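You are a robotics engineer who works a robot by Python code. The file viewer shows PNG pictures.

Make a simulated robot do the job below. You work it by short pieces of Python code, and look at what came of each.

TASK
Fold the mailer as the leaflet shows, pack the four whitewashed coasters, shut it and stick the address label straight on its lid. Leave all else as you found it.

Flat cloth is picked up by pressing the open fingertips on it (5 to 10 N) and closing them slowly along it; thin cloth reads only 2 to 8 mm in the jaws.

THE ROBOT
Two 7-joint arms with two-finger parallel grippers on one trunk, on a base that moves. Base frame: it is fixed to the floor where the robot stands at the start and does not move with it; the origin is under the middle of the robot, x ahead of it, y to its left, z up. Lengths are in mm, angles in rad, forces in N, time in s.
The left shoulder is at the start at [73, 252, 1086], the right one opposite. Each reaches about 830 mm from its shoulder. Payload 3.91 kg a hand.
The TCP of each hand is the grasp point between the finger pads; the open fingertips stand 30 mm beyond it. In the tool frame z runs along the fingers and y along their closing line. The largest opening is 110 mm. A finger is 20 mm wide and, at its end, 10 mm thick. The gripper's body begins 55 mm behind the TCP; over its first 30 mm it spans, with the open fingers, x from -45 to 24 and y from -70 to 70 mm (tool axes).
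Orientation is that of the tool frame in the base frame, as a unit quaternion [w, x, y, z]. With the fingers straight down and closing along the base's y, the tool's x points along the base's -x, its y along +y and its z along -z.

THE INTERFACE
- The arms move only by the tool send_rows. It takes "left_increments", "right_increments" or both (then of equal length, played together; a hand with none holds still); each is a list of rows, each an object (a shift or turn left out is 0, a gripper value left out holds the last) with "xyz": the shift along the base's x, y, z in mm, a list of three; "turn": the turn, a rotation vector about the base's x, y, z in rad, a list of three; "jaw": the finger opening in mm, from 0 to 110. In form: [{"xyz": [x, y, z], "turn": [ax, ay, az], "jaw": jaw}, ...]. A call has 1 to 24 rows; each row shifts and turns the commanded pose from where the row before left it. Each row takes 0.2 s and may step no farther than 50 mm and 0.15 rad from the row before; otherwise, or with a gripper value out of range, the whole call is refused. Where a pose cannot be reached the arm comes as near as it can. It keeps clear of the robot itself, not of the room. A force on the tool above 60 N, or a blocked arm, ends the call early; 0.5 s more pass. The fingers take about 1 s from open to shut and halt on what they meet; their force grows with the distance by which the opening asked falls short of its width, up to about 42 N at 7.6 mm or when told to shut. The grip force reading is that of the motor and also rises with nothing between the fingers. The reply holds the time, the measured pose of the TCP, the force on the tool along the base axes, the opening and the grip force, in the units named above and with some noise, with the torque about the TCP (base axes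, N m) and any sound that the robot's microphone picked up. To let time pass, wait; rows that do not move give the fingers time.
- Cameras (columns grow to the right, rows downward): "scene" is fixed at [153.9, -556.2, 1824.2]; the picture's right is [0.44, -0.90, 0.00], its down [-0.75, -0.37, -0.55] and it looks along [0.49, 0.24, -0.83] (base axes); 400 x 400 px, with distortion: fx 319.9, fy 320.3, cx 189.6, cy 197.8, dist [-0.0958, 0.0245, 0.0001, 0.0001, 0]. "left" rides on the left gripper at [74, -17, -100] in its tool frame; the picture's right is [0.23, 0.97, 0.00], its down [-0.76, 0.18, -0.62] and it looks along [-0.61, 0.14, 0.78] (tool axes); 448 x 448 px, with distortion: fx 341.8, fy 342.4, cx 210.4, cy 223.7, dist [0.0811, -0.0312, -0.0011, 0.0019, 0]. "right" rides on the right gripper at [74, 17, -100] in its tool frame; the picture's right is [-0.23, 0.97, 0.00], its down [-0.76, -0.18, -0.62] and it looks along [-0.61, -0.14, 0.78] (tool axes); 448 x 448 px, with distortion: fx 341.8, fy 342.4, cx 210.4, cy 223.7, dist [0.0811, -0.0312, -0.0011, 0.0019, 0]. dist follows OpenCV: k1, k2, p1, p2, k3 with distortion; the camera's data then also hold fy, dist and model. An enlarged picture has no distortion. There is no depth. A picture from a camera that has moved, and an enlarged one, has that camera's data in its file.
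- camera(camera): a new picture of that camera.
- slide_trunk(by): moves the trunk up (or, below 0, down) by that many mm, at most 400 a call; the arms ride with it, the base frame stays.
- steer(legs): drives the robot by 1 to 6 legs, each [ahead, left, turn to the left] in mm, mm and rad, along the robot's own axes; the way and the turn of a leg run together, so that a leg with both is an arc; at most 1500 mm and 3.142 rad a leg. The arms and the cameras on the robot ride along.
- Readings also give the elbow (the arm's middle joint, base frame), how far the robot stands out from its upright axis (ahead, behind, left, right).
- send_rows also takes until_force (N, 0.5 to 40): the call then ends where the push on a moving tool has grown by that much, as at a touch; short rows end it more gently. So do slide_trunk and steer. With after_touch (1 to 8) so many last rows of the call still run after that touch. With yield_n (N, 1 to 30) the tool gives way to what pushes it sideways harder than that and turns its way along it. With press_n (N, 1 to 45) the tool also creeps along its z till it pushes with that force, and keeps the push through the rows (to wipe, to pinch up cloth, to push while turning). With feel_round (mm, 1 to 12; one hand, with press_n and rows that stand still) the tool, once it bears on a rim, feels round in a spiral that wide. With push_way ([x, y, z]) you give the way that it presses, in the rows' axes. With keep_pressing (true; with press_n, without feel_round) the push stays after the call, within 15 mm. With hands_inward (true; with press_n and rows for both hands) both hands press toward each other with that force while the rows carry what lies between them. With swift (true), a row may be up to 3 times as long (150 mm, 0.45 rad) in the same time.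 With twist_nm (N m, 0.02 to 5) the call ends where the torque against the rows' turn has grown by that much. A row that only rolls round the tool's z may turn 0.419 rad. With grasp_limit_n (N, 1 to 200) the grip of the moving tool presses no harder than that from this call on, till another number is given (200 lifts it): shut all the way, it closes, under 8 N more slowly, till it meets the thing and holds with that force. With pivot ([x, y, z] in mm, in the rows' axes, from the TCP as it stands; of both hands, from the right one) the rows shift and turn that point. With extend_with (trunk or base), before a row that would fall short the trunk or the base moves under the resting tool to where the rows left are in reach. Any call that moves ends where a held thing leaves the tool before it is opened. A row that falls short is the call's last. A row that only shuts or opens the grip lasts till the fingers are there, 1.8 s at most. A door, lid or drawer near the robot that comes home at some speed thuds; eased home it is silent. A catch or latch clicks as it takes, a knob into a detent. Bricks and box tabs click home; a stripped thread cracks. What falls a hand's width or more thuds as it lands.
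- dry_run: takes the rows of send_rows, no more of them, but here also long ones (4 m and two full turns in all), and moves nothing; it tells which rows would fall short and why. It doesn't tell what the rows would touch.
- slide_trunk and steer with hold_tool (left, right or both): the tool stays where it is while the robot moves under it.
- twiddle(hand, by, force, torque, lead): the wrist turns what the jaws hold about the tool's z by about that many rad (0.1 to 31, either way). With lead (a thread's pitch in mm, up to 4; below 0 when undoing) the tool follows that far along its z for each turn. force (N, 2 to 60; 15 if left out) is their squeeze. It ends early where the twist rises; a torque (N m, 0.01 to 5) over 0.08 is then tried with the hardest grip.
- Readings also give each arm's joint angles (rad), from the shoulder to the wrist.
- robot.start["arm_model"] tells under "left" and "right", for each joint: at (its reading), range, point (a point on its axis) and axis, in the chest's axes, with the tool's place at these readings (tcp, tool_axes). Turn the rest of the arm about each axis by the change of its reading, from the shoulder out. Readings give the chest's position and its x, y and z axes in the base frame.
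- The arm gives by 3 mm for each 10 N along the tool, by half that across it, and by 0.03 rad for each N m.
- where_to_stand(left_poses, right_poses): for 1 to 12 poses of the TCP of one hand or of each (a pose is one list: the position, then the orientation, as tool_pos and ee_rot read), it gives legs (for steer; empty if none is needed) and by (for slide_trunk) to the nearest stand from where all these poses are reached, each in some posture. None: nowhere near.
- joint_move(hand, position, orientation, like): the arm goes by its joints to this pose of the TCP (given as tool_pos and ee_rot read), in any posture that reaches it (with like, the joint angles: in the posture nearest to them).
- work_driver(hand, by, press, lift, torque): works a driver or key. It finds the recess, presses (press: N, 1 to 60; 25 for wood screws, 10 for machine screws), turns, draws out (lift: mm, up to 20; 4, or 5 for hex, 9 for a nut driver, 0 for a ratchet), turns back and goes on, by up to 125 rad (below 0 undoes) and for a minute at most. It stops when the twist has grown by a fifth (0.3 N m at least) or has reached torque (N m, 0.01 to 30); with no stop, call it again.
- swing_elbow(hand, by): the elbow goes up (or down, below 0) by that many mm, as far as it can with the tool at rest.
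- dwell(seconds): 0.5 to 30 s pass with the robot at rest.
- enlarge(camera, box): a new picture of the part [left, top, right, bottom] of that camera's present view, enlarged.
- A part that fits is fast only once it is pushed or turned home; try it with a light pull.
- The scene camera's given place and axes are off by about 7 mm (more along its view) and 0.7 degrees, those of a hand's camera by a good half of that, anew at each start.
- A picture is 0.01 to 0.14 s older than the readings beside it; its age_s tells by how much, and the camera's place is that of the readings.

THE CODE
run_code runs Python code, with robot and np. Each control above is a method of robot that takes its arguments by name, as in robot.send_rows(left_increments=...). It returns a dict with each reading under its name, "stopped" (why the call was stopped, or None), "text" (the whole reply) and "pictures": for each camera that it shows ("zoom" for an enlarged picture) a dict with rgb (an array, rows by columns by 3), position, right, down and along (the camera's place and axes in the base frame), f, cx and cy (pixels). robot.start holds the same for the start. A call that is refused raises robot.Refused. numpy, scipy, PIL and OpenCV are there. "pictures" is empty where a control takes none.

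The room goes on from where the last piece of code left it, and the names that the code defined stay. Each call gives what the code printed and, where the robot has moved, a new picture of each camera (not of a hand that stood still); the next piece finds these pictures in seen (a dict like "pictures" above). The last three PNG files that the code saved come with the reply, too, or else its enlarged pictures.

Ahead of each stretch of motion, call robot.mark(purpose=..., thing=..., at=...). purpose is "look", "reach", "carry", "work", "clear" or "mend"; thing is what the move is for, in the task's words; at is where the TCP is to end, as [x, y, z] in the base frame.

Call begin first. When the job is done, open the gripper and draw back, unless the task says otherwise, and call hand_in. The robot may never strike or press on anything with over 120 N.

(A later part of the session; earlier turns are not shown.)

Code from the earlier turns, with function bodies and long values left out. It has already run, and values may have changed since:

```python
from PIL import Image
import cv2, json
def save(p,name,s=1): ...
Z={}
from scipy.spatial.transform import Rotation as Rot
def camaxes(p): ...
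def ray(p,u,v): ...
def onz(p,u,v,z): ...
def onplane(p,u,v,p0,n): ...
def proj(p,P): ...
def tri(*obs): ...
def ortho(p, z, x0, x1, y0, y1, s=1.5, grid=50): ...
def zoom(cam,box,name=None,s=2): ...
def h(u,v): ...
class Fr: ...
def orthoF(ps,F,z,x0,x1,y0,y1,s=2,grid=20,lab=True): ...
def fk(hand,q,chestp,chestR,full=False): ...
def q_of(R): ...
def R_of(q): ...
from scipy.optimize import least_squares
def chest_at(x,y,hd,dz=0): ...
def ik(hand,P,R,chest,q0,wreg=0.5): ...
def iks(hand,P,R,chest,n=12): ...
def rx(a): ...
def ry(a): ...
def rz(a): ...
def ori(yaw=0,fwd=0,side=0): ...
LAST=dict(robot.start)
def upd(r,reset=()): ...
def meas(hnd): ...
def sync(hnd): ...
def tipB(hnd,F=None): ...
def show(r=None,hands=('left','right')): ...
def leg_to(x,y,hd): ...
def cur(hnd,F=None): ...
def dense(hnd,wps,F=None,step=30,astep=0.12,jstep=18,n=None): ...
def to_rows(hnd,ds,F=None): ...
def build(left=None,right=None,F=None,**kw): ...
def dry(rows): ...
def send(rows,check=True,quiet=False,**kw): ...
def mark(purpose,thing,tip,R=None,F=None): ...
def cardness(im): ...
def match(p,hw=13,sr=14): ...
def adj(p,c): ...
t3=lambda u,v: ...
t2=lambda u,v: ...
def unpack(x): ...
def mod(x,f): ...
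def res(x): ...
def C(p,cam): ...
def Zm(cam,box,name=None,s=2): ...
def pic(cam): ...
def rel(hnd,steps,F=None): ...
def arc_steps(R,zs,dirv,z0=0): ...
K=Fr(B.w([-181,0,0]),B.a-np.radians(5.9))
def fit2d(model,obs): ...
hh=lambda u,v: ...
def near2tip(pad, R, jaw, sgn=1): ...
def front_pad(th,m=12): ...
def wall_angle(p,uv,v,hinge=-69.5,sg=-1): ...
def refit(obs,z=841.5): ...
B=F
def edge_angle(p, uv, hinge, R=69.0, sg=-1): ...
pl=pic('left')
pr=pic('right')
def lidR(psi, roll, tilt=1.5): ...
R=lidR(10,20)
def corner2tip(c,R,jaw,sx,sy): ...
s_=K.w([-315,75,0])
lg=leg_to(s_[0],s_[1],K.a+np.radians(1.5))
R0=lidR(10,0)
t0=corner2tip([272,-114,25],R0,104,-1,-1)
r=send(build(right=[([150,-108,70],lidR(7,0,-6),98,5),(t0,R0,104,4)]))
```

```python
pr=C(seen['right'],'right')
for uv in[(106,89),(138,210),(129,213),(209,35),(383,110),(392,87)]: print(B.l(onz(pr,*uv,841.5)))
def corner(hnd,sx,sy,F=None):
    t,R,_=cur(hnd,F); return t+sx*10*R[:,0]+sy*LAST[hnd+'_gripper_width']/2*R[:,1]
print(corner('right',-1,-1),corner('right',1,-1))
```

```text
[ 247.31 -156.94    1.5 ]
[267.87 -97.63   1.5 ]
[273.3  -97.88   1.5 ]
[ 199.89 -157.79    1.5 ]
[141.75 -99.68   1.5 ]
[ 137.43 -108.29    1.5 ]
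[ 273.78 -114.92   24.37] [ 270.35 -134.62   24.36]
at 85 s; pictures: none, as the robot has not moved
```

```python
pl=pic('left')
F=refit([((246,-162.5),pr,(106,89)),((273.4,-103),pr,(129,213)),((197.5,-162.5),pr,(209,35)),((140.5,-103),pr,(383,110)),
 ((-22,104.8),pl,hh(726,235)),((-22,109.7),pl,hh(750,239)),((72,110.5),pl,hh(567,498))]); B=F
e0=B.l(onz(pr,138,210,841.5)); e1=B.l(onz(pr,106,89,841.5)); print(e0,e1)
ue=lambda v: e0[0]+(v-e0[1])*(e1[0]-e0[0])/(e1[1]-e0[1])
VC=-113; UC=ue(VC); print(UC)
R0=lidR(11,0); t0=corner2tip([UC+5,VC-1,8],R0,104,-1,-1)
r=send(build(right=[(t0,R0,None,2)]),quiet=True)
r=send(build(right=[(t0-[0,0,12],R0,None,6)]),until_force=2); print(corner('right',-1,-1),corner('right',1,-1))
```

```text
pose in K [123.    9.4] 5.86 vs B [-0.4  0.4] 0.96 [[-0.6 -1.3  0.4  0.1  1.3  1.1 -0.9]
 [ 1.3  0.6  0.9  0.6 -1.2 -1.5 -0.8]]
[ 266.56 -102.47    1.5 ] [ 245.   -161.44    1.5 ]
262.70975312188943
stopped: stopped in row 6 (right hand): the force on the tool changed by as much as was asked; the commanded pose now lies on the row's line, as far along as the tool got ["right joints allow a turn about the tool's z of: [3.84, -2.094]", "stopped in row 6 (right hand): the force on the tool changed by as much as was asked; the commanded pose now lies on the row's line, as far along as the tool got"]
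  right tip [ 214.2 -113.1    1.8] z [-0.03  0.01 -1.  ] y [-0.98  0.2   0.03] F [0.5 0.4 0.5] jaw 104.2 g 0.2 q [ 2.09  0.32 -1.63  0.93  1.61 -1.52 -0.84]
[ 267.26 -113.72    0.44] [ 263.27 -133.32    0.4 ]
at 87 s; pictures: scene, right
```

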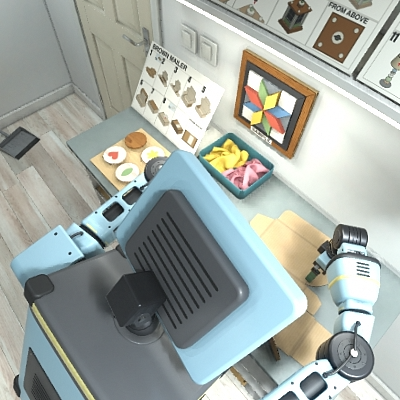

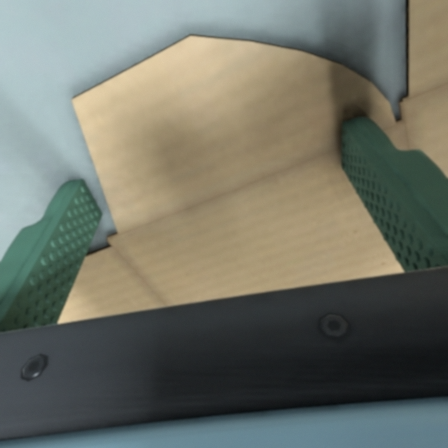

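```python
mark('work','raise the mailer back wall and lid',[30,-130,190])
rows=rel('right',[[0,0,-0.5],[0,0,0],[0,0,0]]); rows['right'][0]['jaw']=74
r=send(rows,grasp_limit_n=5); show(None,['left']); print(B.R.T@np.array(LAST['right_mean force']))
a=Zm('right',[70,160,170,260],'a.png')
```

```text
stopped: None ["right joints allow a turn about the tool's z of: [3.84, -2.094]"]
  right tip [ 215.8 -115.7    2.4] z [-0.02 -0.   -1.  ] y [-0.98  0.2   0.02] F [ 4.3 -2.3  1.1] jaw 88.7 g 3.2 q [ 2.09  0.32 -1.63  0.94  1.6  -1.52 -0.83]
  left tip [15.  60.2  4.8] z [ 0.27 -0.01 -0.96] y [0.03 1.   0.  ] F [ 1.   0.6 26.1] jaw 69.7 g 0.1 q [ 2.17  0.19 -1.73  1.91 -1.82  1.47 -1.35]
[ 5.62 -2.18  1.17]
at 94 s; pictures: scene, right, a.png
```

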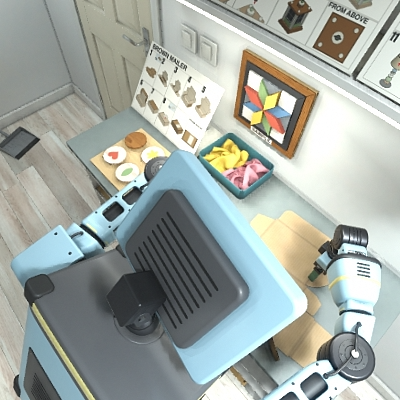

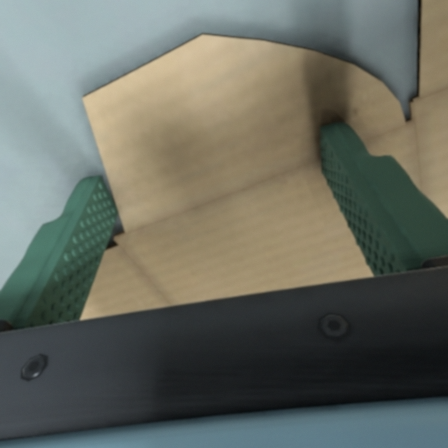

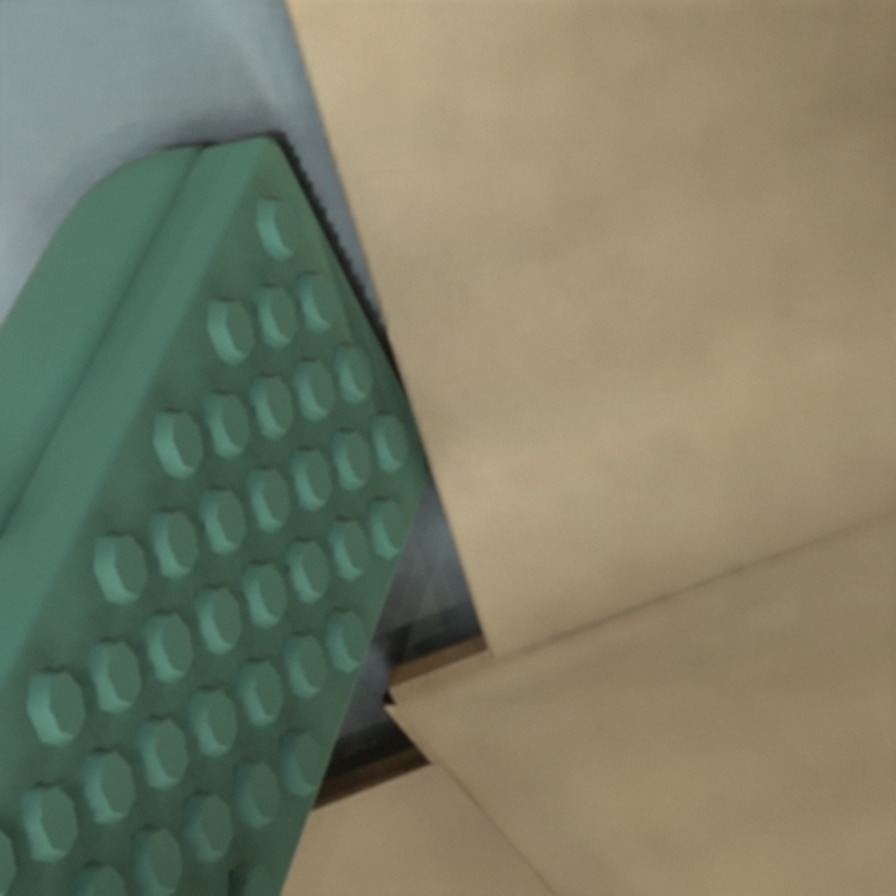

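```python
tr,Rr,_=cur('right'); C0=np.array([262.0,-116.,0.9]); ct=Rr.T@(C0-tr); print(ct)
Rad=262.0-69.5
def lid_wp(th,psi,roll,dr=0):
    t=np.radians(th); c=np.array([69.5+(Rad+dr)*np.cos(t),C0[1],C0[2]+(Rad+dr)*np.sin(t)])
    R=lidR(psi,roll)@lidR(11,0).T@Rr
    return (c-R@ct,R,None,1)
plan=[(1.5,11,0,-0.2),(4.5,11,1,-0.4),(8,11,5,-0.7),(12,11,10,-1),(16,11,15,-1.2),(20,13,20,-1.2),(24,18,20,-1.2),(28,22,20,-0.4),(33,22,20,0),(38,21,20,0)]
rows=build(right=[lid_wp(*p) for p in plan])
r=send(rows); show(None,['left'])
```

```text
[ -8.9  -45.32   0.72]
stopped: None ["right joints allow a turn about the tool's z of: [3.84, -2.443]"]
  right tip [ 174.6 -107.6  117.9] z [ 0.1   0.33 -0.94] y [-0.93  0.37  0.03] F [ 0.3 -0.1  0.5] jaw 75.2 g 0.1 q [ 2.15  0.63 -1.42  1.35  1.77 -1.46 -0.53]
  left tip [14.4 59.8  5.3] z [ 0.26 -0.01 -0.96] y [0.04 1.   0.  ] F [ 0.8  1.6 25.5] jaw 69.9 g 0.1 q [ 2.17  0.19 -1.73  1.91 -1.82  1.47 -1.35]
at 99 s; pictures: scene, right
```

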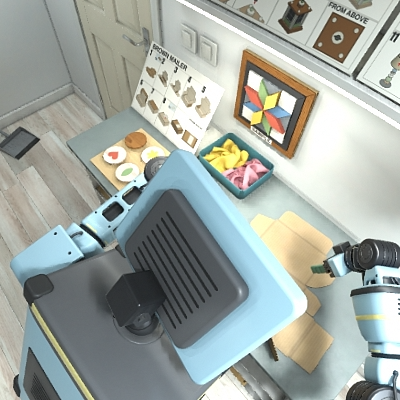

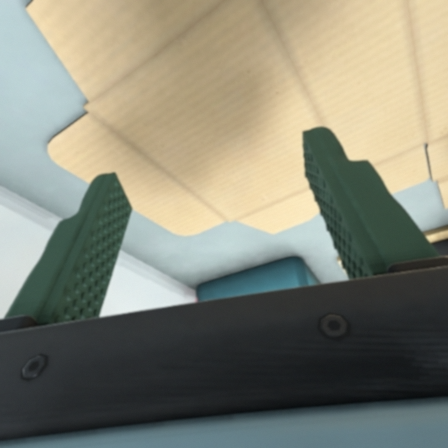

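```python
pr=C(seen['right'],'right')
for uv in[(84,108),(26,9),(47,143),(228,222),(426,143),(432,181)]: print(B.l(onz(pr,*uv,841.5)))
zs=Zm('scene',[240,195,360,365]); pl=pic('left')
a=orthoF(zs,B,1.5,-120,380,-300,200,1.8,20); Image.fromarray(np.hstack([a[:896,:896],cv2.resize(pl['rgb'],(896,896))])).save('a.png')
```

```text
[ 270.96 -102.06    1.5 ]
[ 242.23 -161.52    1.5 ]
[319.43 -98.08   1.5 ]
[275.24 101.8    1.5 ]
[ 70.93 114.32   1.5 ]
[ 72.4  185.32   1.5 ]
at 99 s; pictures: a.png
```

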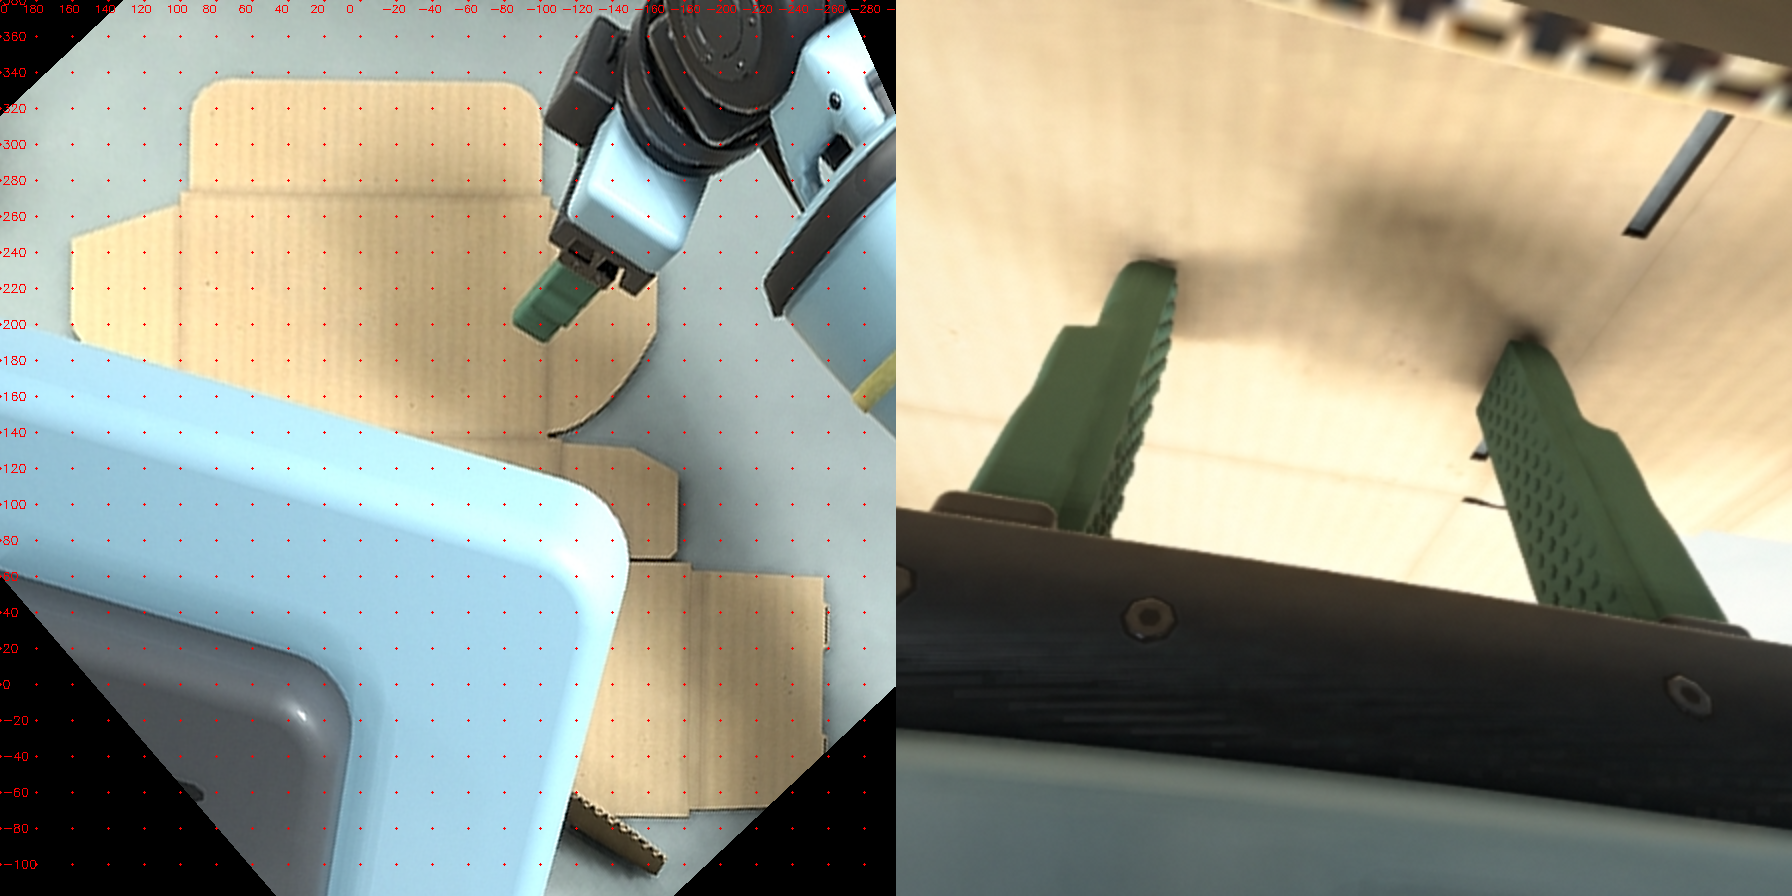

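```python
RP=ori(90,0,15)
mark('reach','mailer back wall, to pin it',[105,-70,3],RP)
r=send(build(right=[([120,-80,50],RP,20,5),([105,-70,12],RP,0,3)]),grasp_limit_n=200)
r=send(build(right=[([105,-70,0],RP,None,5)]),until_force=3)
r=upd(robot.send_rows(right_increments=[{'xyz':[0,0,0]}]*4,press_n=20,push_way=[0,0,-1],keep_pressing=True)); show(r)
RL=ori(90,0,-20)
rows=build(left=[([14,62,50],ori(5,13),60,2),([0,62,92],ori(25,8,-5),50,3),([-50,62,100],ori(70,2,-15),44,7),([-72,60,90],RL,40,4)])
print(dry(rows))
```

```text
stopped: None ["right joints allow a turn about the tool's z of: [3.665, -2.269]"]
  right tip [104.7 -68.7  10.5] z [-0.    0.26 -0.97] y [-1.   -0.01  0.  ] F [0.1 0.3 0.2] jaw 0.1 g 32.5 q [ 2.02  0.66 -1.52  1.63  1.67 -1.38 -0.71]
stopped: stopped in row 5 (right hand): the force on the tool changed by as much as was asked; the commanded pose now lies on the row's line, as far along as the tool got ["right joints allow a turn about the tool's z of: [3.665, -2.269]", "stopped in row 5 (right hand): the force on the tool changed by as much as was asked; the commanded pose now lies on the row's line, as far along as the tool got"]
  right tip [106.4 -69.    5.9] z [ 0.    0.26 -0.97] y [-1.  0. -0.] F [-0.4 -0.2  0.7] jaw 0.1 g 32.5 q [ 2.01  0.66 -1.52  1.62  1.66 -1.37 -0.7 ]
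stopped: None ["right joints allow a turn about the tool's z of: [3.665, -2.269]"]
  left tip [14.5 59.7  5.3] z [ 0.27 -0.01 -0.96] y [ 0.04  1.   -0.  ] F [ 3.6  0.1 26.8] jaw 69.9 g 0.1 q [ 2.17  0.19 -1.72  1.91 -1.82  1.47 -1.35]
  right tip [104.7 -68.8   5.5] z [ 0.01  0.26 -0.96] y [-1.    0.   -0.01] F [-1.1 -0.4 18.1] jaw 0.1 g 32.8 q [ 2.    0.66 -1.51  1.63  1.66 -1.36 -0.7 ]
(16, 'every row is in reach')
at 103 s; pictures: scene, right
```

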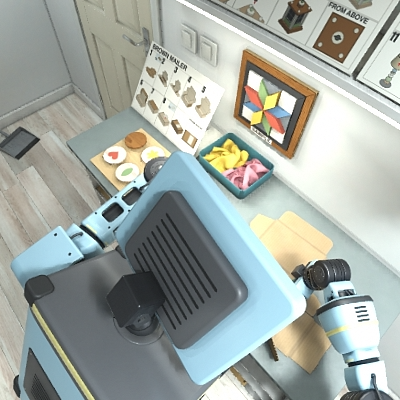

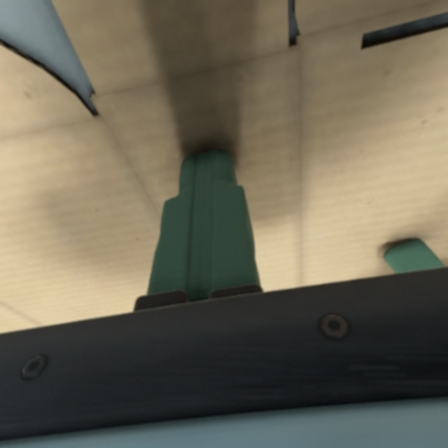

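```python
rows=build(left=[([14,62,58],ori(5,13),60,2),([0,62,100],ori(25,8,-5),50,3),([-50,62,108],ori(70,2,-15),44,7),([-72,60,98],RL,40,4)])
mark('reach','mailer front wall',[-72,55,45],RL)
r=send(rows); show(None,['right'])
```

```text
stopped: None ["left joints allow a turn about the tool's z of: [3.142, -2.618]"]
  left tip [-72.   60.2  85.8] z [ 0.01 -0.35 -0.93] y [-1.   -0.01 -0.01] F [0.  0.3 0.3] jaw 40.7 g 0.1 q [ 2.12  0.41 -1.43  2.19 -1.59  1.34  0.3 ]
  right tip [104.7 -68.9   5.5] z [ 0.    0.26 -0.96] y [-1. -0. -0.] F [-3.4 -1.1 20.8] jaw 0.1 g 32.6 q [ 2.    0.66 -1.51  1.63  1.66 -1.36 -0.7 ]
at 108 s; pictures: scene, left
```

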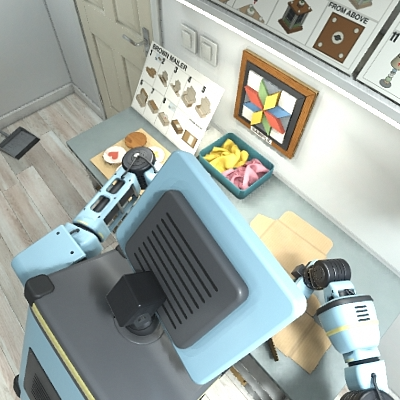

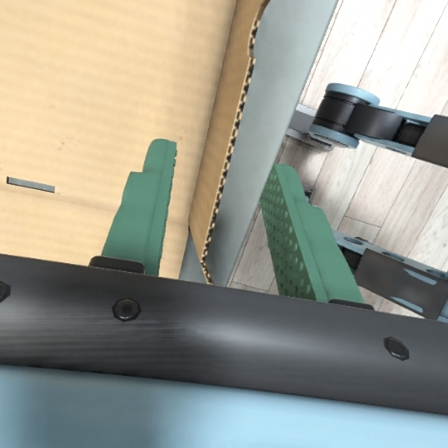

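```python
pl=C(seen['left'],'left')
print(edge_angle(pl,(252,62),-69.5),edge_angle(pl,(230,150),-69.5),edge_angle(pl,(203,261),-69.5), B.l(onz(pl,212,285,840+68)))
print(B.l(onz(pl,55,193,841.5)),B.l(onz(pl,7,183,841.5)))
a=edge_angle(pl,(230,150),-69.5); uw=-69.5+(a[1][0]+69.5)*55/69; print(uw)
r=send(build(left=[([uw,50,42],RL,16,4),(None,None,0,1),(None,None,None,2)]),grasp_limit_n=28)
```

```text
(87.2, array([-72.9,  13.2,  70.4])) (87.6, array([-72.4,  50.8,  70.4])) (88.0, array([-71.9, 108.6,  70.5])) [-80.02 122.56  68.  ]
[ 23.9  108.16   1.5 ] [ 52.84 107.54   1.5 ]
-71.81159420289856
stopped: None ["left joints allow a turn about the tool's z of: [3.316, -2.793]"]
  left tip [-69.8  49.9  40.9] z [-0.01 -0.34 -0.94] y [-1.  0.  0.] F [3.1 0.2 0.3] jaw 2.8 g 25.5 q [ 2.06  0.38 -1.52  2.15 -1.69  1.29  0.29]
at 111 s; pictures: scene, left
```

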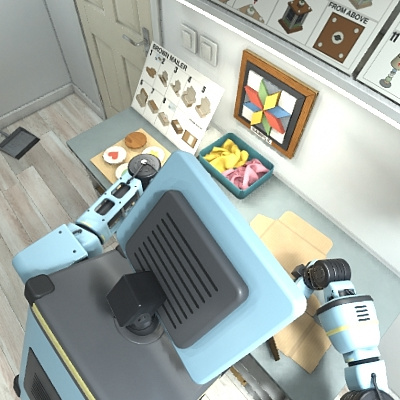

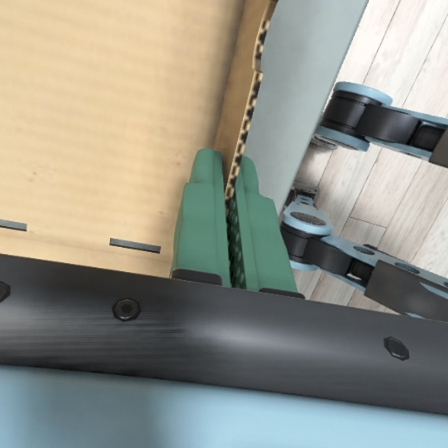

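```python
tl0,Rl0,_=cur('left'); tl0=tl0+[-0.5,0,0]; HB=np.array([69.5,0,1.5])
def tiltwp(phi,n=1): 
    Q=ry(phi); return (HB+Q@(tl0-HB),Q@Rl0,None,n)
rows=build(left=[tiltwp(a) for a in(2,6,12,18,24,30,36,42,47,50)]+[(None,None,None,5)])
print(dry(rows))
mark('work','crease the mailer back wall',tiltwp(50)[0],tiltwp(50)[1])
r=send(rows); show(None,['right']); print(B.R.T@np.array(LAST['left_mean force']),LAST['left_moment'])
pr=pic('right'); save(pr,'a.png',2)
```

```text
(15, 'every row is in reach')
stopped: None ["left joints allow a turn about the tool's z of: [2.967, -3.84]"]
  left tip [  8.4  49.9 133.2] z [-0.72 -0.34 -0.6 ] y [-0.64  0.01  0.77] F [ 1.5 -3.4 -5.4] jaw 2.8 g 26.0 q [ 1.98  0.21 -1.29  1.23 -0.84  1.75 -0.16]
  right tip [104.9 -68.7   5.7] z [ 0.    0.26 -0.96] y [-1. -0. -0.] F [-4.6  0.5 22. ] jaw 0.1 g 33.0 q [ 2.    0.66 -1.51  1.63  1.66 -1.37 -0.7 ]
[ 1.78 -3.16 -4.96] [0.09, -0.38, -0.29]
at 114 s; pictures: scene, left, a.png
```

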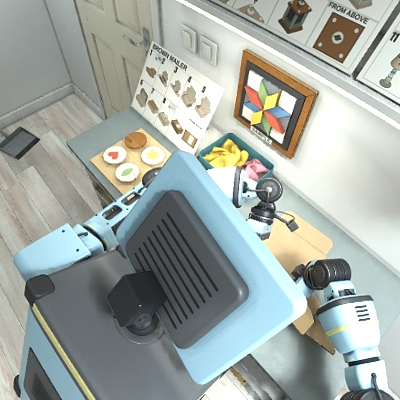

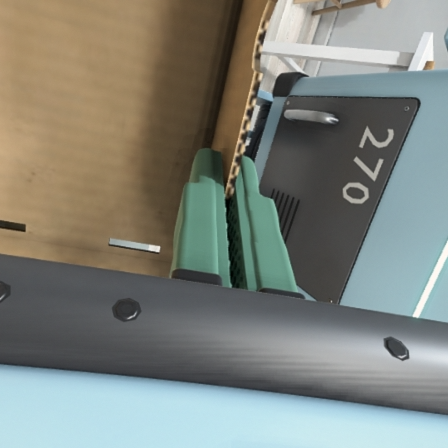

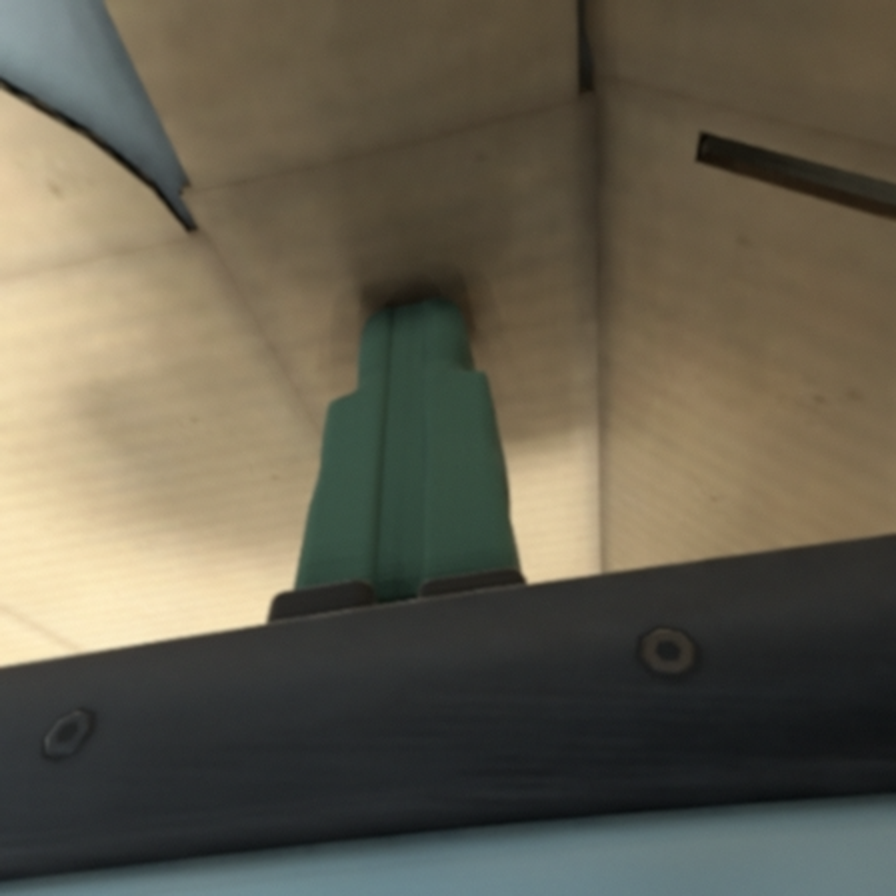

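```python
tr,Rr,_=cur('right')
def tiltwp2(phi,du): 
    t,R,_,_=tiltwp(phi); return (t+[du,0,0],R,None,1)
L=[tiltwp(a) for a in(43,36,29,27)]+[tiltwp2(25,0),tiltwp2(20,-4),tiltwp2(14,-10),tiltwp2(8,-17),tiltwp2(3,-23),tiltwp2(0.3,-25),(None,None,None,2)]
Rw=[(None,None,None,3),(tr+[0,-3,30],None,None,1),(tr+[0,-10,75],None,20,1),([130,-85,170],ori(90,0,20),90,7)]
rows=build(left=L,right=Rw); print(dry(rows))
mark('work','lay the mailer floor flat again',tiltwp2(0,-25)[0],Rl0)
r=send(rows); print(B.R.T@np.array(LAST['left_mean force']))
```

```text
(12, 'every row is in reach')
stopped: None ["left joints allow a turn about the tool's z of: [3.316, -2.618]", "right joints allow a turn about the tool's z of: [4.189, -2.269]"]
  left tip [-94.2  51.9  42.1] z [-0.01 -0.35 -0.94] y [-1.   -0.01  0.01] F [ 0.2  0.4 -0.4] jaw 2.8 g 25.2 q [ 2.08  0.37 -1.54  2.23 -1.7   1.26  0.39]
  right tip [130.6 -87.4 156.4] z [ 0.    0.34 -0.94] y [-1.  0. -0.] F [ 0.1 -0.1  0.6] jaw 90.3 g 0.0 q [ 2.2   0.63 -1.35  1.44  1.86 -1.61 -0.79]
[ 1.78 -3.16 -4.96]
at 117 s; pictures: scene, right, left
```

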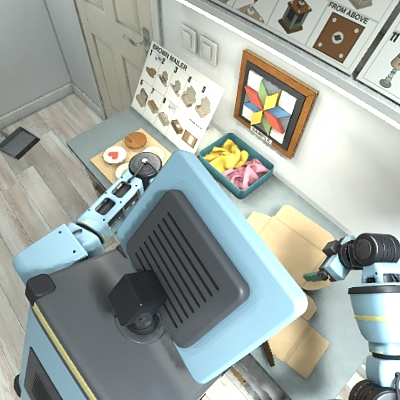

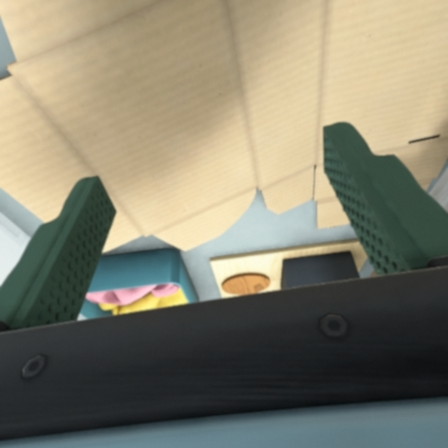

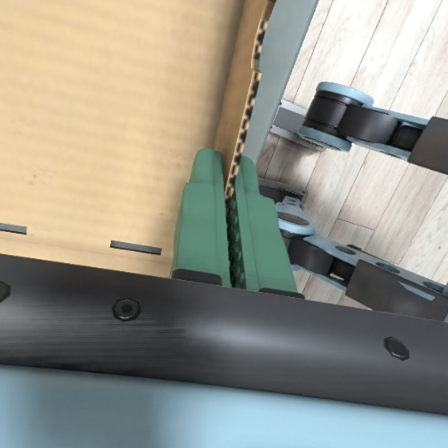

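```python
ZM=1.5
def mirror(P): return [(u,-v) for u,v in P]
PAN={}
def addp(n,par,ax,pos,sg,poly): PAN[n]=dict(par=par,ax=ax,pos=pos,sg=sg,poly=poly)
addp('floor',None,None,0,0,[(-69.5,-113.6),(69.5,-113.6),(69.5,113.6),(-69.5,113.6)])
addp('front','floor',1,-69.5,1,[(-69.5,-110.5),(-138.8,-110.5),(-138.8,-11),(-128,0),(-138.8,11),(-138.8,110.5),(-69.5,110.5)])
addp('back','floor',1,69.5,-1,[(69.5,-110.5),(138,-110.5),(138,110.5),(69.5,110.5)])
addp('lid','back',1,138,-1,[(138,-103),(273.4,-103),(273.4,103),(138,103)])
addp('tuck','lid',1,273.4,-1,[(273.4,-98),(320,-98),(331,-93),(336.3,-81),(336.3,81),(331,93),(320,98),(273.4,98)])
for s,n in((1,'L'),(-1,'R')):
    m=(lambda P:P) if s>0 else mirror
    addp('ef'+n,'front',0,110.5*s,s,m([(-72.5,110.5),(-72.5,171.5),(-76.5,175.5),(-120.5,175.5),(-134,150),(-136.8,110.5)]))
    addp('eb'+n,'back',0,110.5*s,s,m([(72.5,110.5),(72.5,171.5),(76.5,175.5),(120.5,175.5),(133.5,150),(136,110.5)]))
    addp('dust'+n,'lid',0,103*s,s,m([(141,103),(143,113),(152,127),(168,142),(197.5,162.5),(245.5,162.5),(266.5,103)]))
    addp('out'+n,'floor',0,113.6*s,s,m([(-70.8,113.6),(-70.8,183.3),(70.8,183.3),(70.8,113.6)]))
    addp('rid'+n,'out'+n,0,183.3*s,s,m([(-66.5,183.3),(-66.5,189.7),(66.5,189.7),(66.5,183.3)]))
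    addp('inn'+n,'rid'+n,0,189.7*s,s,m([(-66.5,189.7),(-63.5,257.3),(-50,257.3),(-48,260.3),(-25,260.3),(-23,257.3),(23,257.3),(25,260.3),(48,260.3),(50,257.3),(63.5,257.3),(66.5,189.7)]))
ANG={n:0. for n in PAN}; ANG.update(front=87.5,efR=-29,efL=-28,back=20)
def T_of(n,A):
    p=PAN[n]
    if p['par'] is None: return np.eye(3),np.zeros(3)
    R0,t0=T_of(p['par'],A)
    if p['ax']==1: Q=ry(p['sg']*A[n]); h0=np.array([p['pos'],0,ZM])
    else: Q=rx(p['sg']*A[n]); h0=np.array([0,p['pos'],ZM])
    return R0@Q, R0@(h0-Q@h0)+t0
def pt(n,uv,A=None,dz=0):
    R,t=T_of(n,A or ANG); uv=np.atleast_2d(uv); return (np.c_[uv,np.full(len(uv),ZM+dz)]@R.T+t).squeeze()
def overlay(p,s=2,A=None,F=None,only=None):
    F=F or B; im=cv2.resize(np.ascontiguousarray(p['rgb']),None,fx=s,fy=s,interpolation=cv2.INTER_CUBIC)
    for n,d in PAN.items():
        if only and n not in only: continue
        P=pt(n,d['poly']+d['poly'][:1],A)
        for a,b in zip(P[:-1],P[1:]):
            W=F.w(a+np.linspace(0,1,12)[:,None]*(b-a)); c=(W-p['position'])@camaxes(p).T
            ok=(c[:,2]>15)&(np.hypot(c[:,0],c[:,1])<1.2*c[:,2]); uv=(proj(p,W)+.5)*s-.5
            for i in range(11):
                if ok[i] and ok[i+1]: cv2.line(im,tuple(int(x) for x in uv[i]),tuple(int(x) for x in uv[i+1]),(255,0,0),1,cv2.LINE_AA)
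    return im
def fitbox(obs,free,pose=True,apply=True,wp=(6,6,3)):
    global B
    def mk(x):
        A=dict(ANG); A.update({n:x[3+i] for i,n in enumerate(free)})
        return A,Fr(B.w([x[0],x[1],0]),B.a+np.radians(x[2]))
    def f(x):
        A,F=mk(x); out=[]
        for n,uv,p,px in obs:
            W=F.w(pt(n,uv,A)); out+=list((proj(p,W)[0]-px)/p['f']*np.linalg.norm(W-p['position']))
        w=np.array(wp)*(1 if pose else 1e-3)
        return np.array(out+list(x[:3]/w/3))
    s=least_squares(f,[0,0,0]+[ANG[n] for n in free]); A,F=mk(s.x)
    print('shift',s.x[:3].round(1),{n:round(A[n],1) for n in free},'res',f(s.x)[:-3].reshape(-1,2).round(1).tolist())
    if apply: ANG.update(A); B=F
B=Fr(B.w([-24,1.5,0]),B.a)
pr=C(seen['right'],'right'); pl=C(seen['left'],'left'); zs=Zm('scene',[230,195,360,375])
Image.fromarray(np.hstack([overlay(pr),cv2.resize(overlay(zs),(896,896))])).save('a.png'); save(zs,'b.png',2)
```

```text
at 117 s; pictures: a.png, b.png
```

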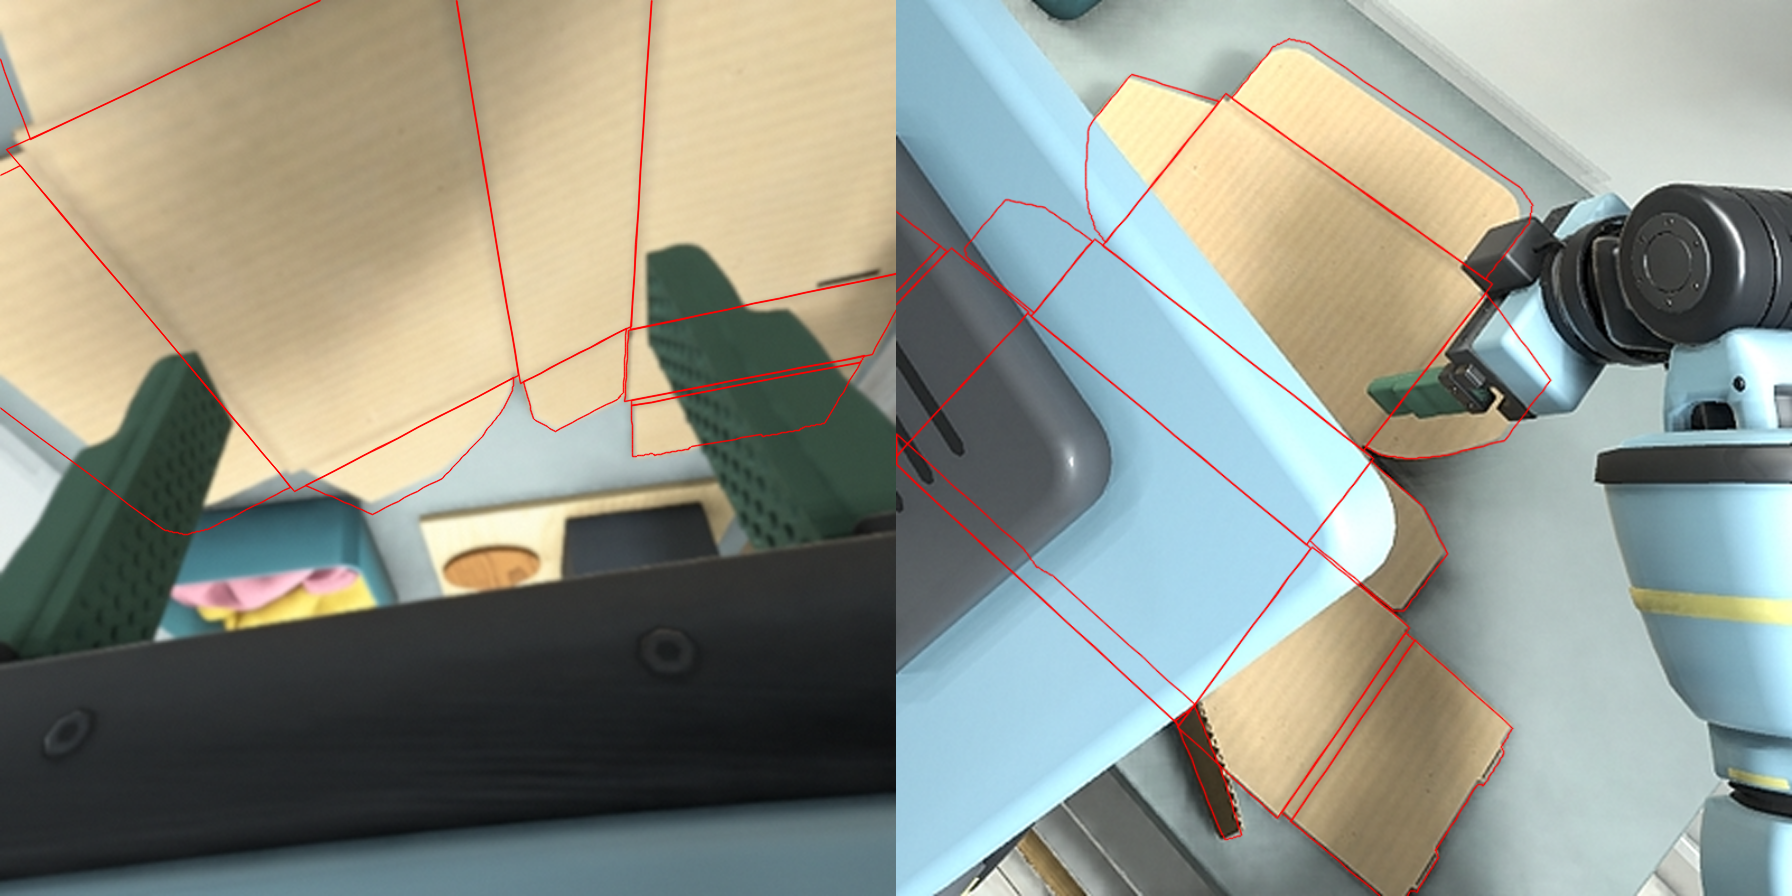

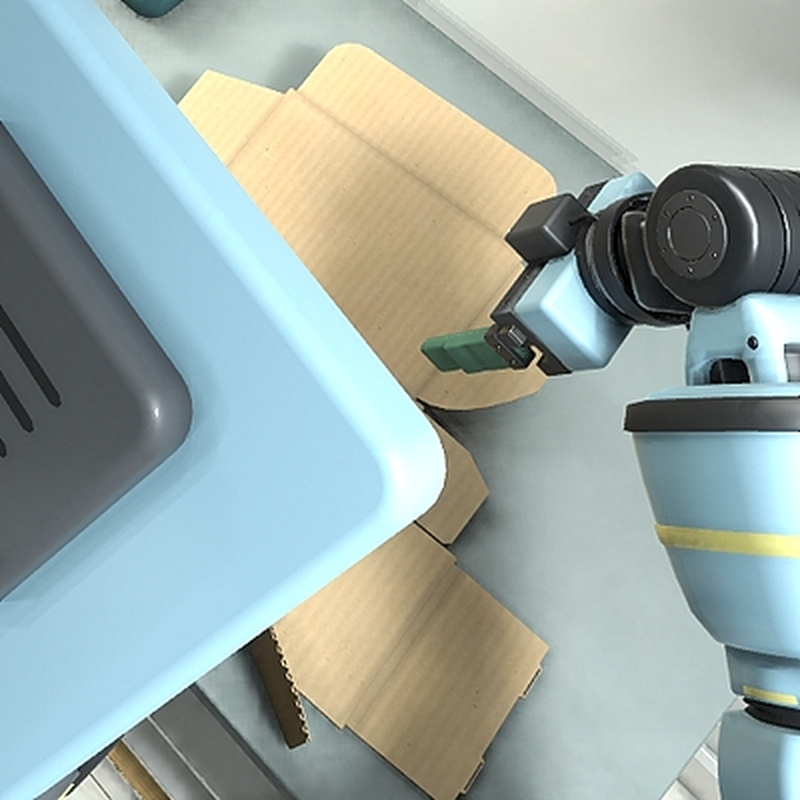

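```python
obs=[('lid',(273.4,-103),pr,hh(14,131)),('lid',(273.4,103),pr,hh(300,472)),('dustL',(245.5,162.5),pr,hh(374,501)),('lid',(140,103),pr,hh(514,378)),('outL',(70.8,183.3),pr,hh(626,400)),('innL',(63.5,257.3),pr,hh(633,455)),
('dustL',(245.5,162.5),zs,hh(208,69)),('lid',(273.4,103),zs,hh(291,89)),('innR',(63.5,-257.3),zs,hh(549,649)),('outR',(-70.8,-183.3),zs,hh(342,728)),('ebR',(120.5,-175.5),zs,hh(490,491)),('tuck',(336.3,81),zs,hh(362,47)),
('floor',(-51,107.2),pl,(161,251)),('floor',(-22,107.2),pl,(111,242))]
fitbox(obs,['back','lid','tuck'])
print(pt('tuck',(336.3,0)),K.l(B.o),np.degrees(B.a-K.a),B.l(LAST['robot x, y, heading'][:2]+[840])); show()
def chest_now():
    return np.array(LAST['chest position']),np.array(LAST['chest axes']).T
def reach(hnd,tip,R,q0=None,ch=None):
    Rw=B.R@R; q,e,m=ik(hnd,B.w(tip)-30*Rw[:,2],Rw,ch or chest_now(),np.array(LAST[hnd+'_joint angles'] if q0 is None else q0)); return q.round(2),round(e,1),round(m,2)
E=pt('tuck',(336.3,-25))
for side in(0,15,25):
    print(reach('right',E+[-52,0,-18],ori(90,0,side)))
print(reach('left',[0,212,8],ori(90,0,-30)))
print(B.l(onz(C(Z['lab'],'scene'),*hh(440,678),848)),B.l(onz(C(Z['lab'],'scene'),*hh(727,458),848)))
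```

```text
shift [-0.5  0.6  0.4] {'back': np.float64(19.6), 'lid': np.float64(-5.0), 'tuck': np.float64(-3.3)} res [[-1.4, 0.6], [-4.7, 1.1], [-2.2, 0.5], [1.9, -0.3], [1.1, 1.2], [2.1, 1.5], [-0.7, 1.0], [-0.3, -0.7], [1.0, -0.9], [-0.7, 1.4], [1.0, 1.0], [0.2, 0.1], [1.0, 1.3], [0.9, 2.1]]
[326.69   0.    71.11] [98.42  8.96  0.  ] 6.229241259345204 [-405.22  113.13    0.  ]
  left tip [-69.4  50.2  42.1] z [-0.01 -0.35 -0.94] y [-1.   -0.    0.01] F [ 0.2  0.4 -0.4] jaw 2.8 g 25.2 q [ 2.08  0.37 -1.54  2.23 -1.7   1.26  0.39]
  right tip [154.5 -90.4 156.4] z [ 0.    0.34 -0.94] y [-1.    0.01 -0.  ] F [ 0.1 -0.1  0.6] jaw 90.3 g 0.0 q [ 2.2   0.63 -1.35  1.44  1.86 -1.61 -0.79]
(array([ 2.13, -0.09, -1.45,  0.39,  1.47, -1.64, -1.18]), np.float64(0.0), np.float64(0.31))
(array([ 2.09,  0.08, -1.37,  0.57,  1.64, -1.56, -1.17]), np.float64(0.0), np.float64(0.45))
(array([ 2.03,  0.15, -1.28,  0.61,  1.71, -1.52, -1.22]), np.float64(0.0), np.float64(0.49))
(array([ 1.73,  1.03, -1.31,  2.3 , -1.63,  1.14, -0.27]), np.float64(0.0), np.float64(0.21))
[ 11.7  335.85   8.  ] [118.14 325.5    8.  ]
at 117 s; pictures: none, as the robot has not moved
```

```python
RS=ori(90,0,-30)
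tl,Rl,_=cur('left')
Lw=[(None,None,30,2),(tl+[0,15,48],None,40,3),([-30,170,85],RS,80,4),([0,212,45],RS,90,2),([0,212,16],RS,90,2)]
E=pt('tuck',(336.3,-25)); RT=ori(90,0,15)
def far2tip(p,R,jaw): return np.array(p,float)+jaw/2*R[:,1]
Rw=[(None,None,None,2),(far2tip(E+[12,0,35],RT,104),RT,104,9)]
rows=build(left=Lw,right=Rw); print(dry(rows))
mark('reach','mailer side panel and tuck flap',[0,212,8],RS)
r=send(rows,grasp_limit_n=200)
r=send(build(left=[([0,212,2],RS,None,6)]),until_force=3,quiet=True)
r=upd(robot.send_rows(left_increments=[{'xyz':[0,0,0]}]*5,press_n=24,push_way=[0,0,-1],keep_pressing=True)); show(r)
pr=pic('right'); zs=Zm('scene',[230,195,360,375])
Image.fromarray(np.hstack([overlay(pr),cv2.resize(overlay(zs),(896,896))])).save('a.png')
```

```text
(13, 'right hand would fall short: row 11 (row 11: the arm is stretched; short by 5.0 mm and 0.0 rad; no clear posture reaches the last pose from here; it does with the base 100.0 mm ahead and 0.0 to the left; it does with the tool turned by [-0.07, -0.244, -0.07] rad about the base axes; with extend_with the robot looks for a place from which the rows are in reach)')
DRY: right hand would fall short: row 11 (row 11: the arm is stretched; short by 5.0 mm and 0.0 rad; no clear posture reaches the last pose from here; it does with the base 100.0 mm ahead and 0.0 to the left; it does with the tool turned by [-0.07, -0.244, -0.07] rad about the base axes; with extend_with the robot looks for a place from which the rows are in reach)
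Traceback (most recent call last):
  File "code67", line 10, in <module>
    r=send(rows,grasp_limit_n=200)
  File "code17", line 41, in send
    if t!='every row is in reach': print('DRY:',t); raise RuntimeError('dry run')
                                                    ^^^^^^^^^^^^^^^^^^^^^^^^^^^^^
RuntimeError: dry run
at 117 s; pictures: scene
```

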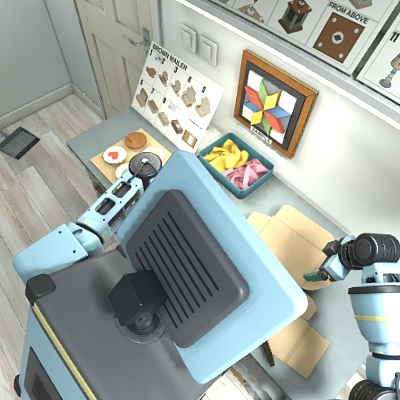

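```python
VT=-45; E=pt('tuck',(336.3,VT)); RT=ori(90,0,20)
Rw=[(None,None,None,2),(far2tip(E+[9,0,24],RT,110),RT,110,9)]
rows=build(left=Lw,right=Rw); print(dry(rows))
r=send(rows,grasp_limit_n=200)
r=send(build(left=[([0,212,2],RS,None,6)]),until_force=3,quiet=True)
r=upd(robot.send_rows(left_increments=[{'xyz':[0,0,0]}]*5,press_n=24,push_way=[0,0,-1],keep_pressing=True)); show(r)
pr=pic('right'); zs=Zm('scene',[230,195,360,375])
Image.fromarray(np.hstack([overlay(pr),cv2.resize(overlay(zs),(896,896))])).save('a.png')
```

```text
(13, 'every row is in reach')
stopped: None ["left joints allow a turn about the tool's z of: [2.618, -3.142]", "right joints allow a turn about the tool's z of: [4.189, -1.745]"]
  left tip [ -2.4 211.2  14.9] z [-0.01 -0.5  -0.87] y [-1.    0.01  0.  ] F [0.4 0.2 0.9] jaw 89.6 g 0.1 q [ 1.87  1.04 -1.44  2.31 -1.58  1.09 -0.26]
  right tip [280.1 -41.1  98.5] z [-0.    0.34 -0.94] y [-1.    0.    0.01] F [ 0.3 -0.4  0.3] jaw 107.6 g 0.1 q [ 2.17  0.08 -1.43  0.44  1.8  -1.6  -1.27]
stopped: None ["left joints allow a turn about the tool's z of: [2.618, -3.142]"]
  left tip [  0.3 212.6   6.1] z [ 0.02 -0.51 -0.86] y [-1.   -0.   -0.03] F [-3.2  3.  24.6] jaw 89.4 g 0.0 q [ 1.84  1.05 -1.44  2.31 -1.64  1.06 -0.26]
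  right tip [278.1 -41.8  99.3] z [-0.    0.34 -0.94] y [-1.  0.  0.] F [0.5 0.6 0.8] jaw 107.6 g 0.1 q [ 2.17  0.08 -1.43  0.44  1.8  -1.6  -1.27]
at 124 s; pictures: scene, right, left, a.png
```

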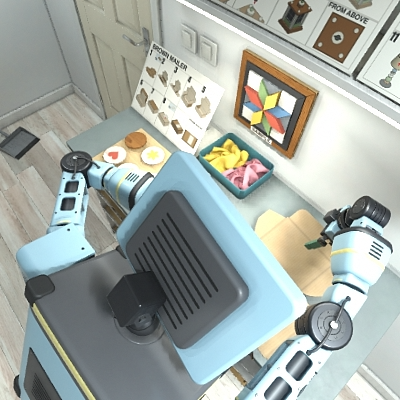

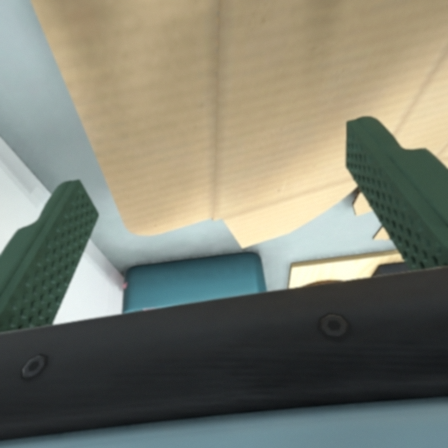

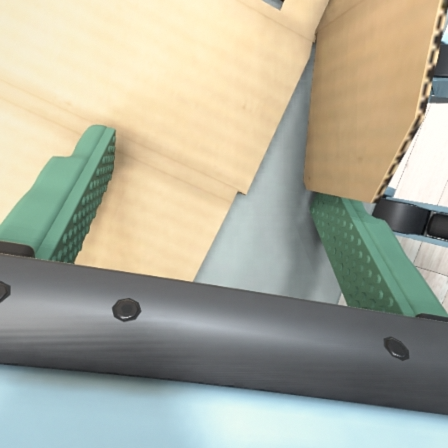

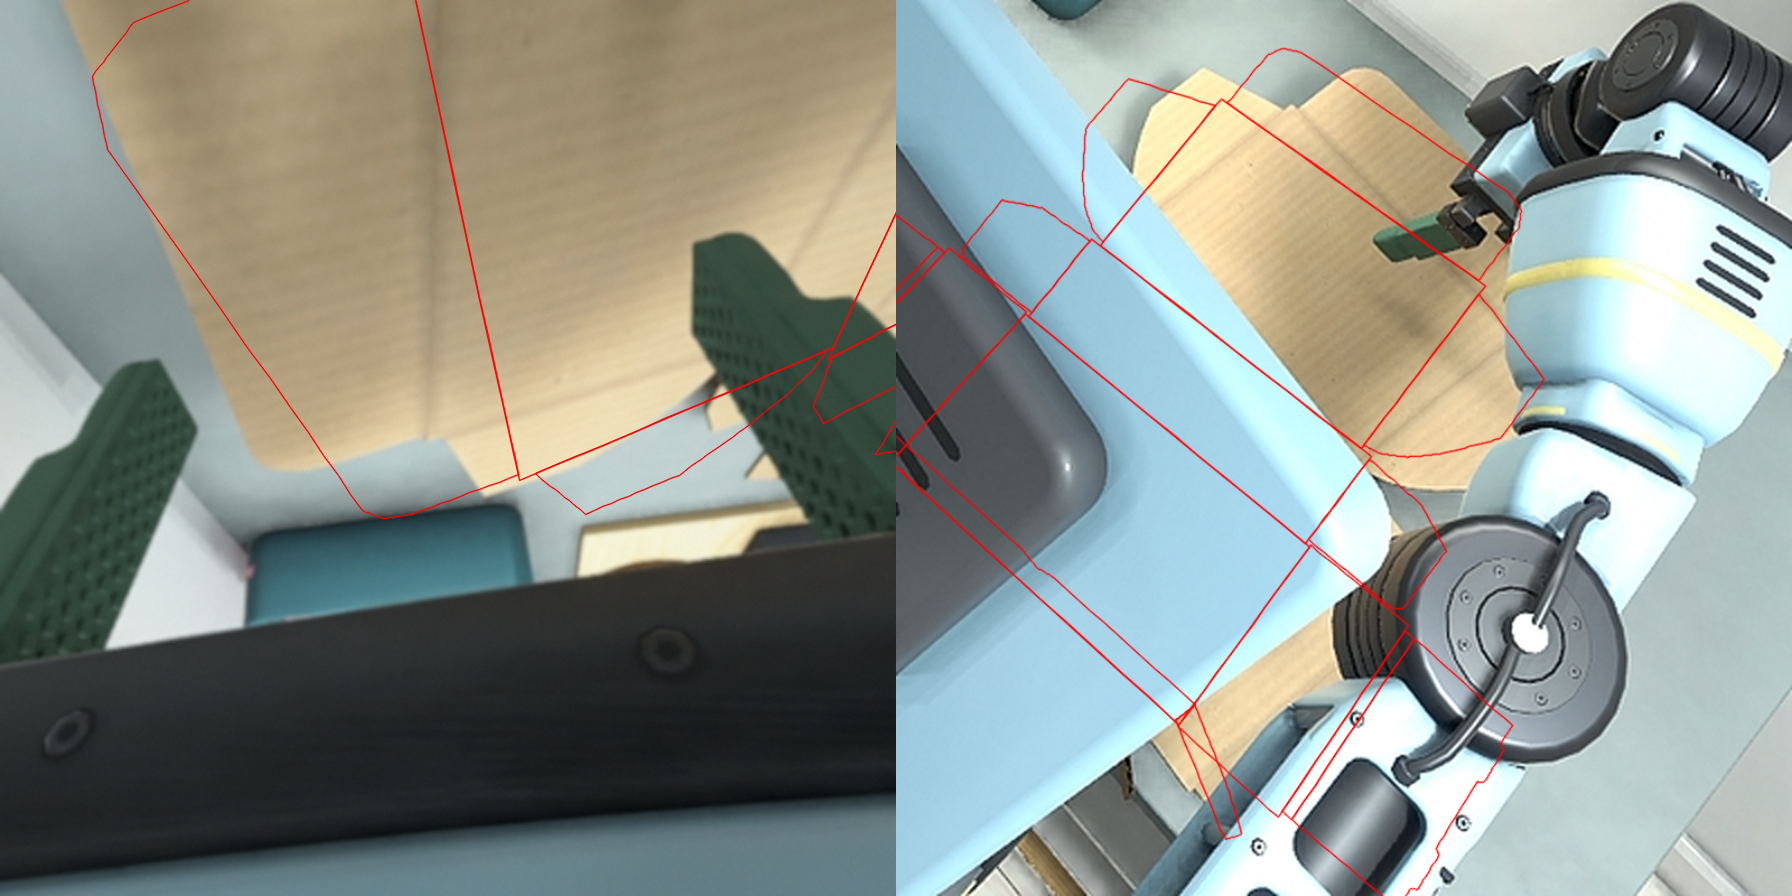

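```python
pl=pic('left'); k=400/896
obs=[('lid',(273.4,103),pr,hh(426,441)),('dustL',(245.5,162.5),pr,hh(485,497)),
('dustL',(245.5,162.5),zs,((1201-896)*k,68*k)),('lid',(273.4,103),zs,((1293-896)*k,105*k)),('tuck',(336.3,81),zs,((1378-896)*k,72*k)),
('outL',(-70.8,183.3),pl,(245,194)),('floor',(-70.5,113.6),pl,(314,42)),('floor',(-51,109.7),pl,(280,10)),('efL',(-76.5,175.5),pl,(308,190)),('efL',(-120.5,175.5),pl,(374,202))]
fitbox(obs,['back','lid','efL'],wp=(60,60,30)); print(K.l(B.o),np.degrees(B.a-K.a),B.l(LAST['robot x, y, heading'][:2]+[840])); show()
Image.fromarray(np.hstack([overlay(pr),overlay(pl)])).save('a.png');Image.fromarray(overlay(zs)).save('b.png')
```

```text
shift [ 16.8  23.  -12.6] {'back': np.float64(25.7), 'lid': np.float64(-15.4), 'efL': np.float64(-22.3)} res [[-0.9, 0.6], [-1.0, 0.6], [0.7, -1.7], [-1.9, -1.7], [1.4, 2.9], [1.3, 0.4], [1.2, -0.0], [-0.1, 0.3], [1.2, 0.2], [-1.2, -0.5]]
[112.58  33.65   0.  ] -6.365634926057151 [-431.48   -4.06    0.  ]
  left tip [-57.4 181.4   6.1] z [ 0.13 -0.49 -0.86] y [-0.98 -0.22 -0.03] F [-3.8  2.2 24.6] jaw 89.4 g 0.0 q [ 1.84  1.05 -1.44  2.31 -1.64  1.06 -0.26]
  right tip [269.2  -6.3  99.3] z [-0.08  0.33 -0.94] y [-0.98 -0.22  0.  ] F [0.3 0.6 0.8] jaw 107.6 g 0.1 q [ 2.17  0.08 -1.43  0.44  1.8  -1.6  -1.27]
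at 124 s; pictures: a.png, b.png
```

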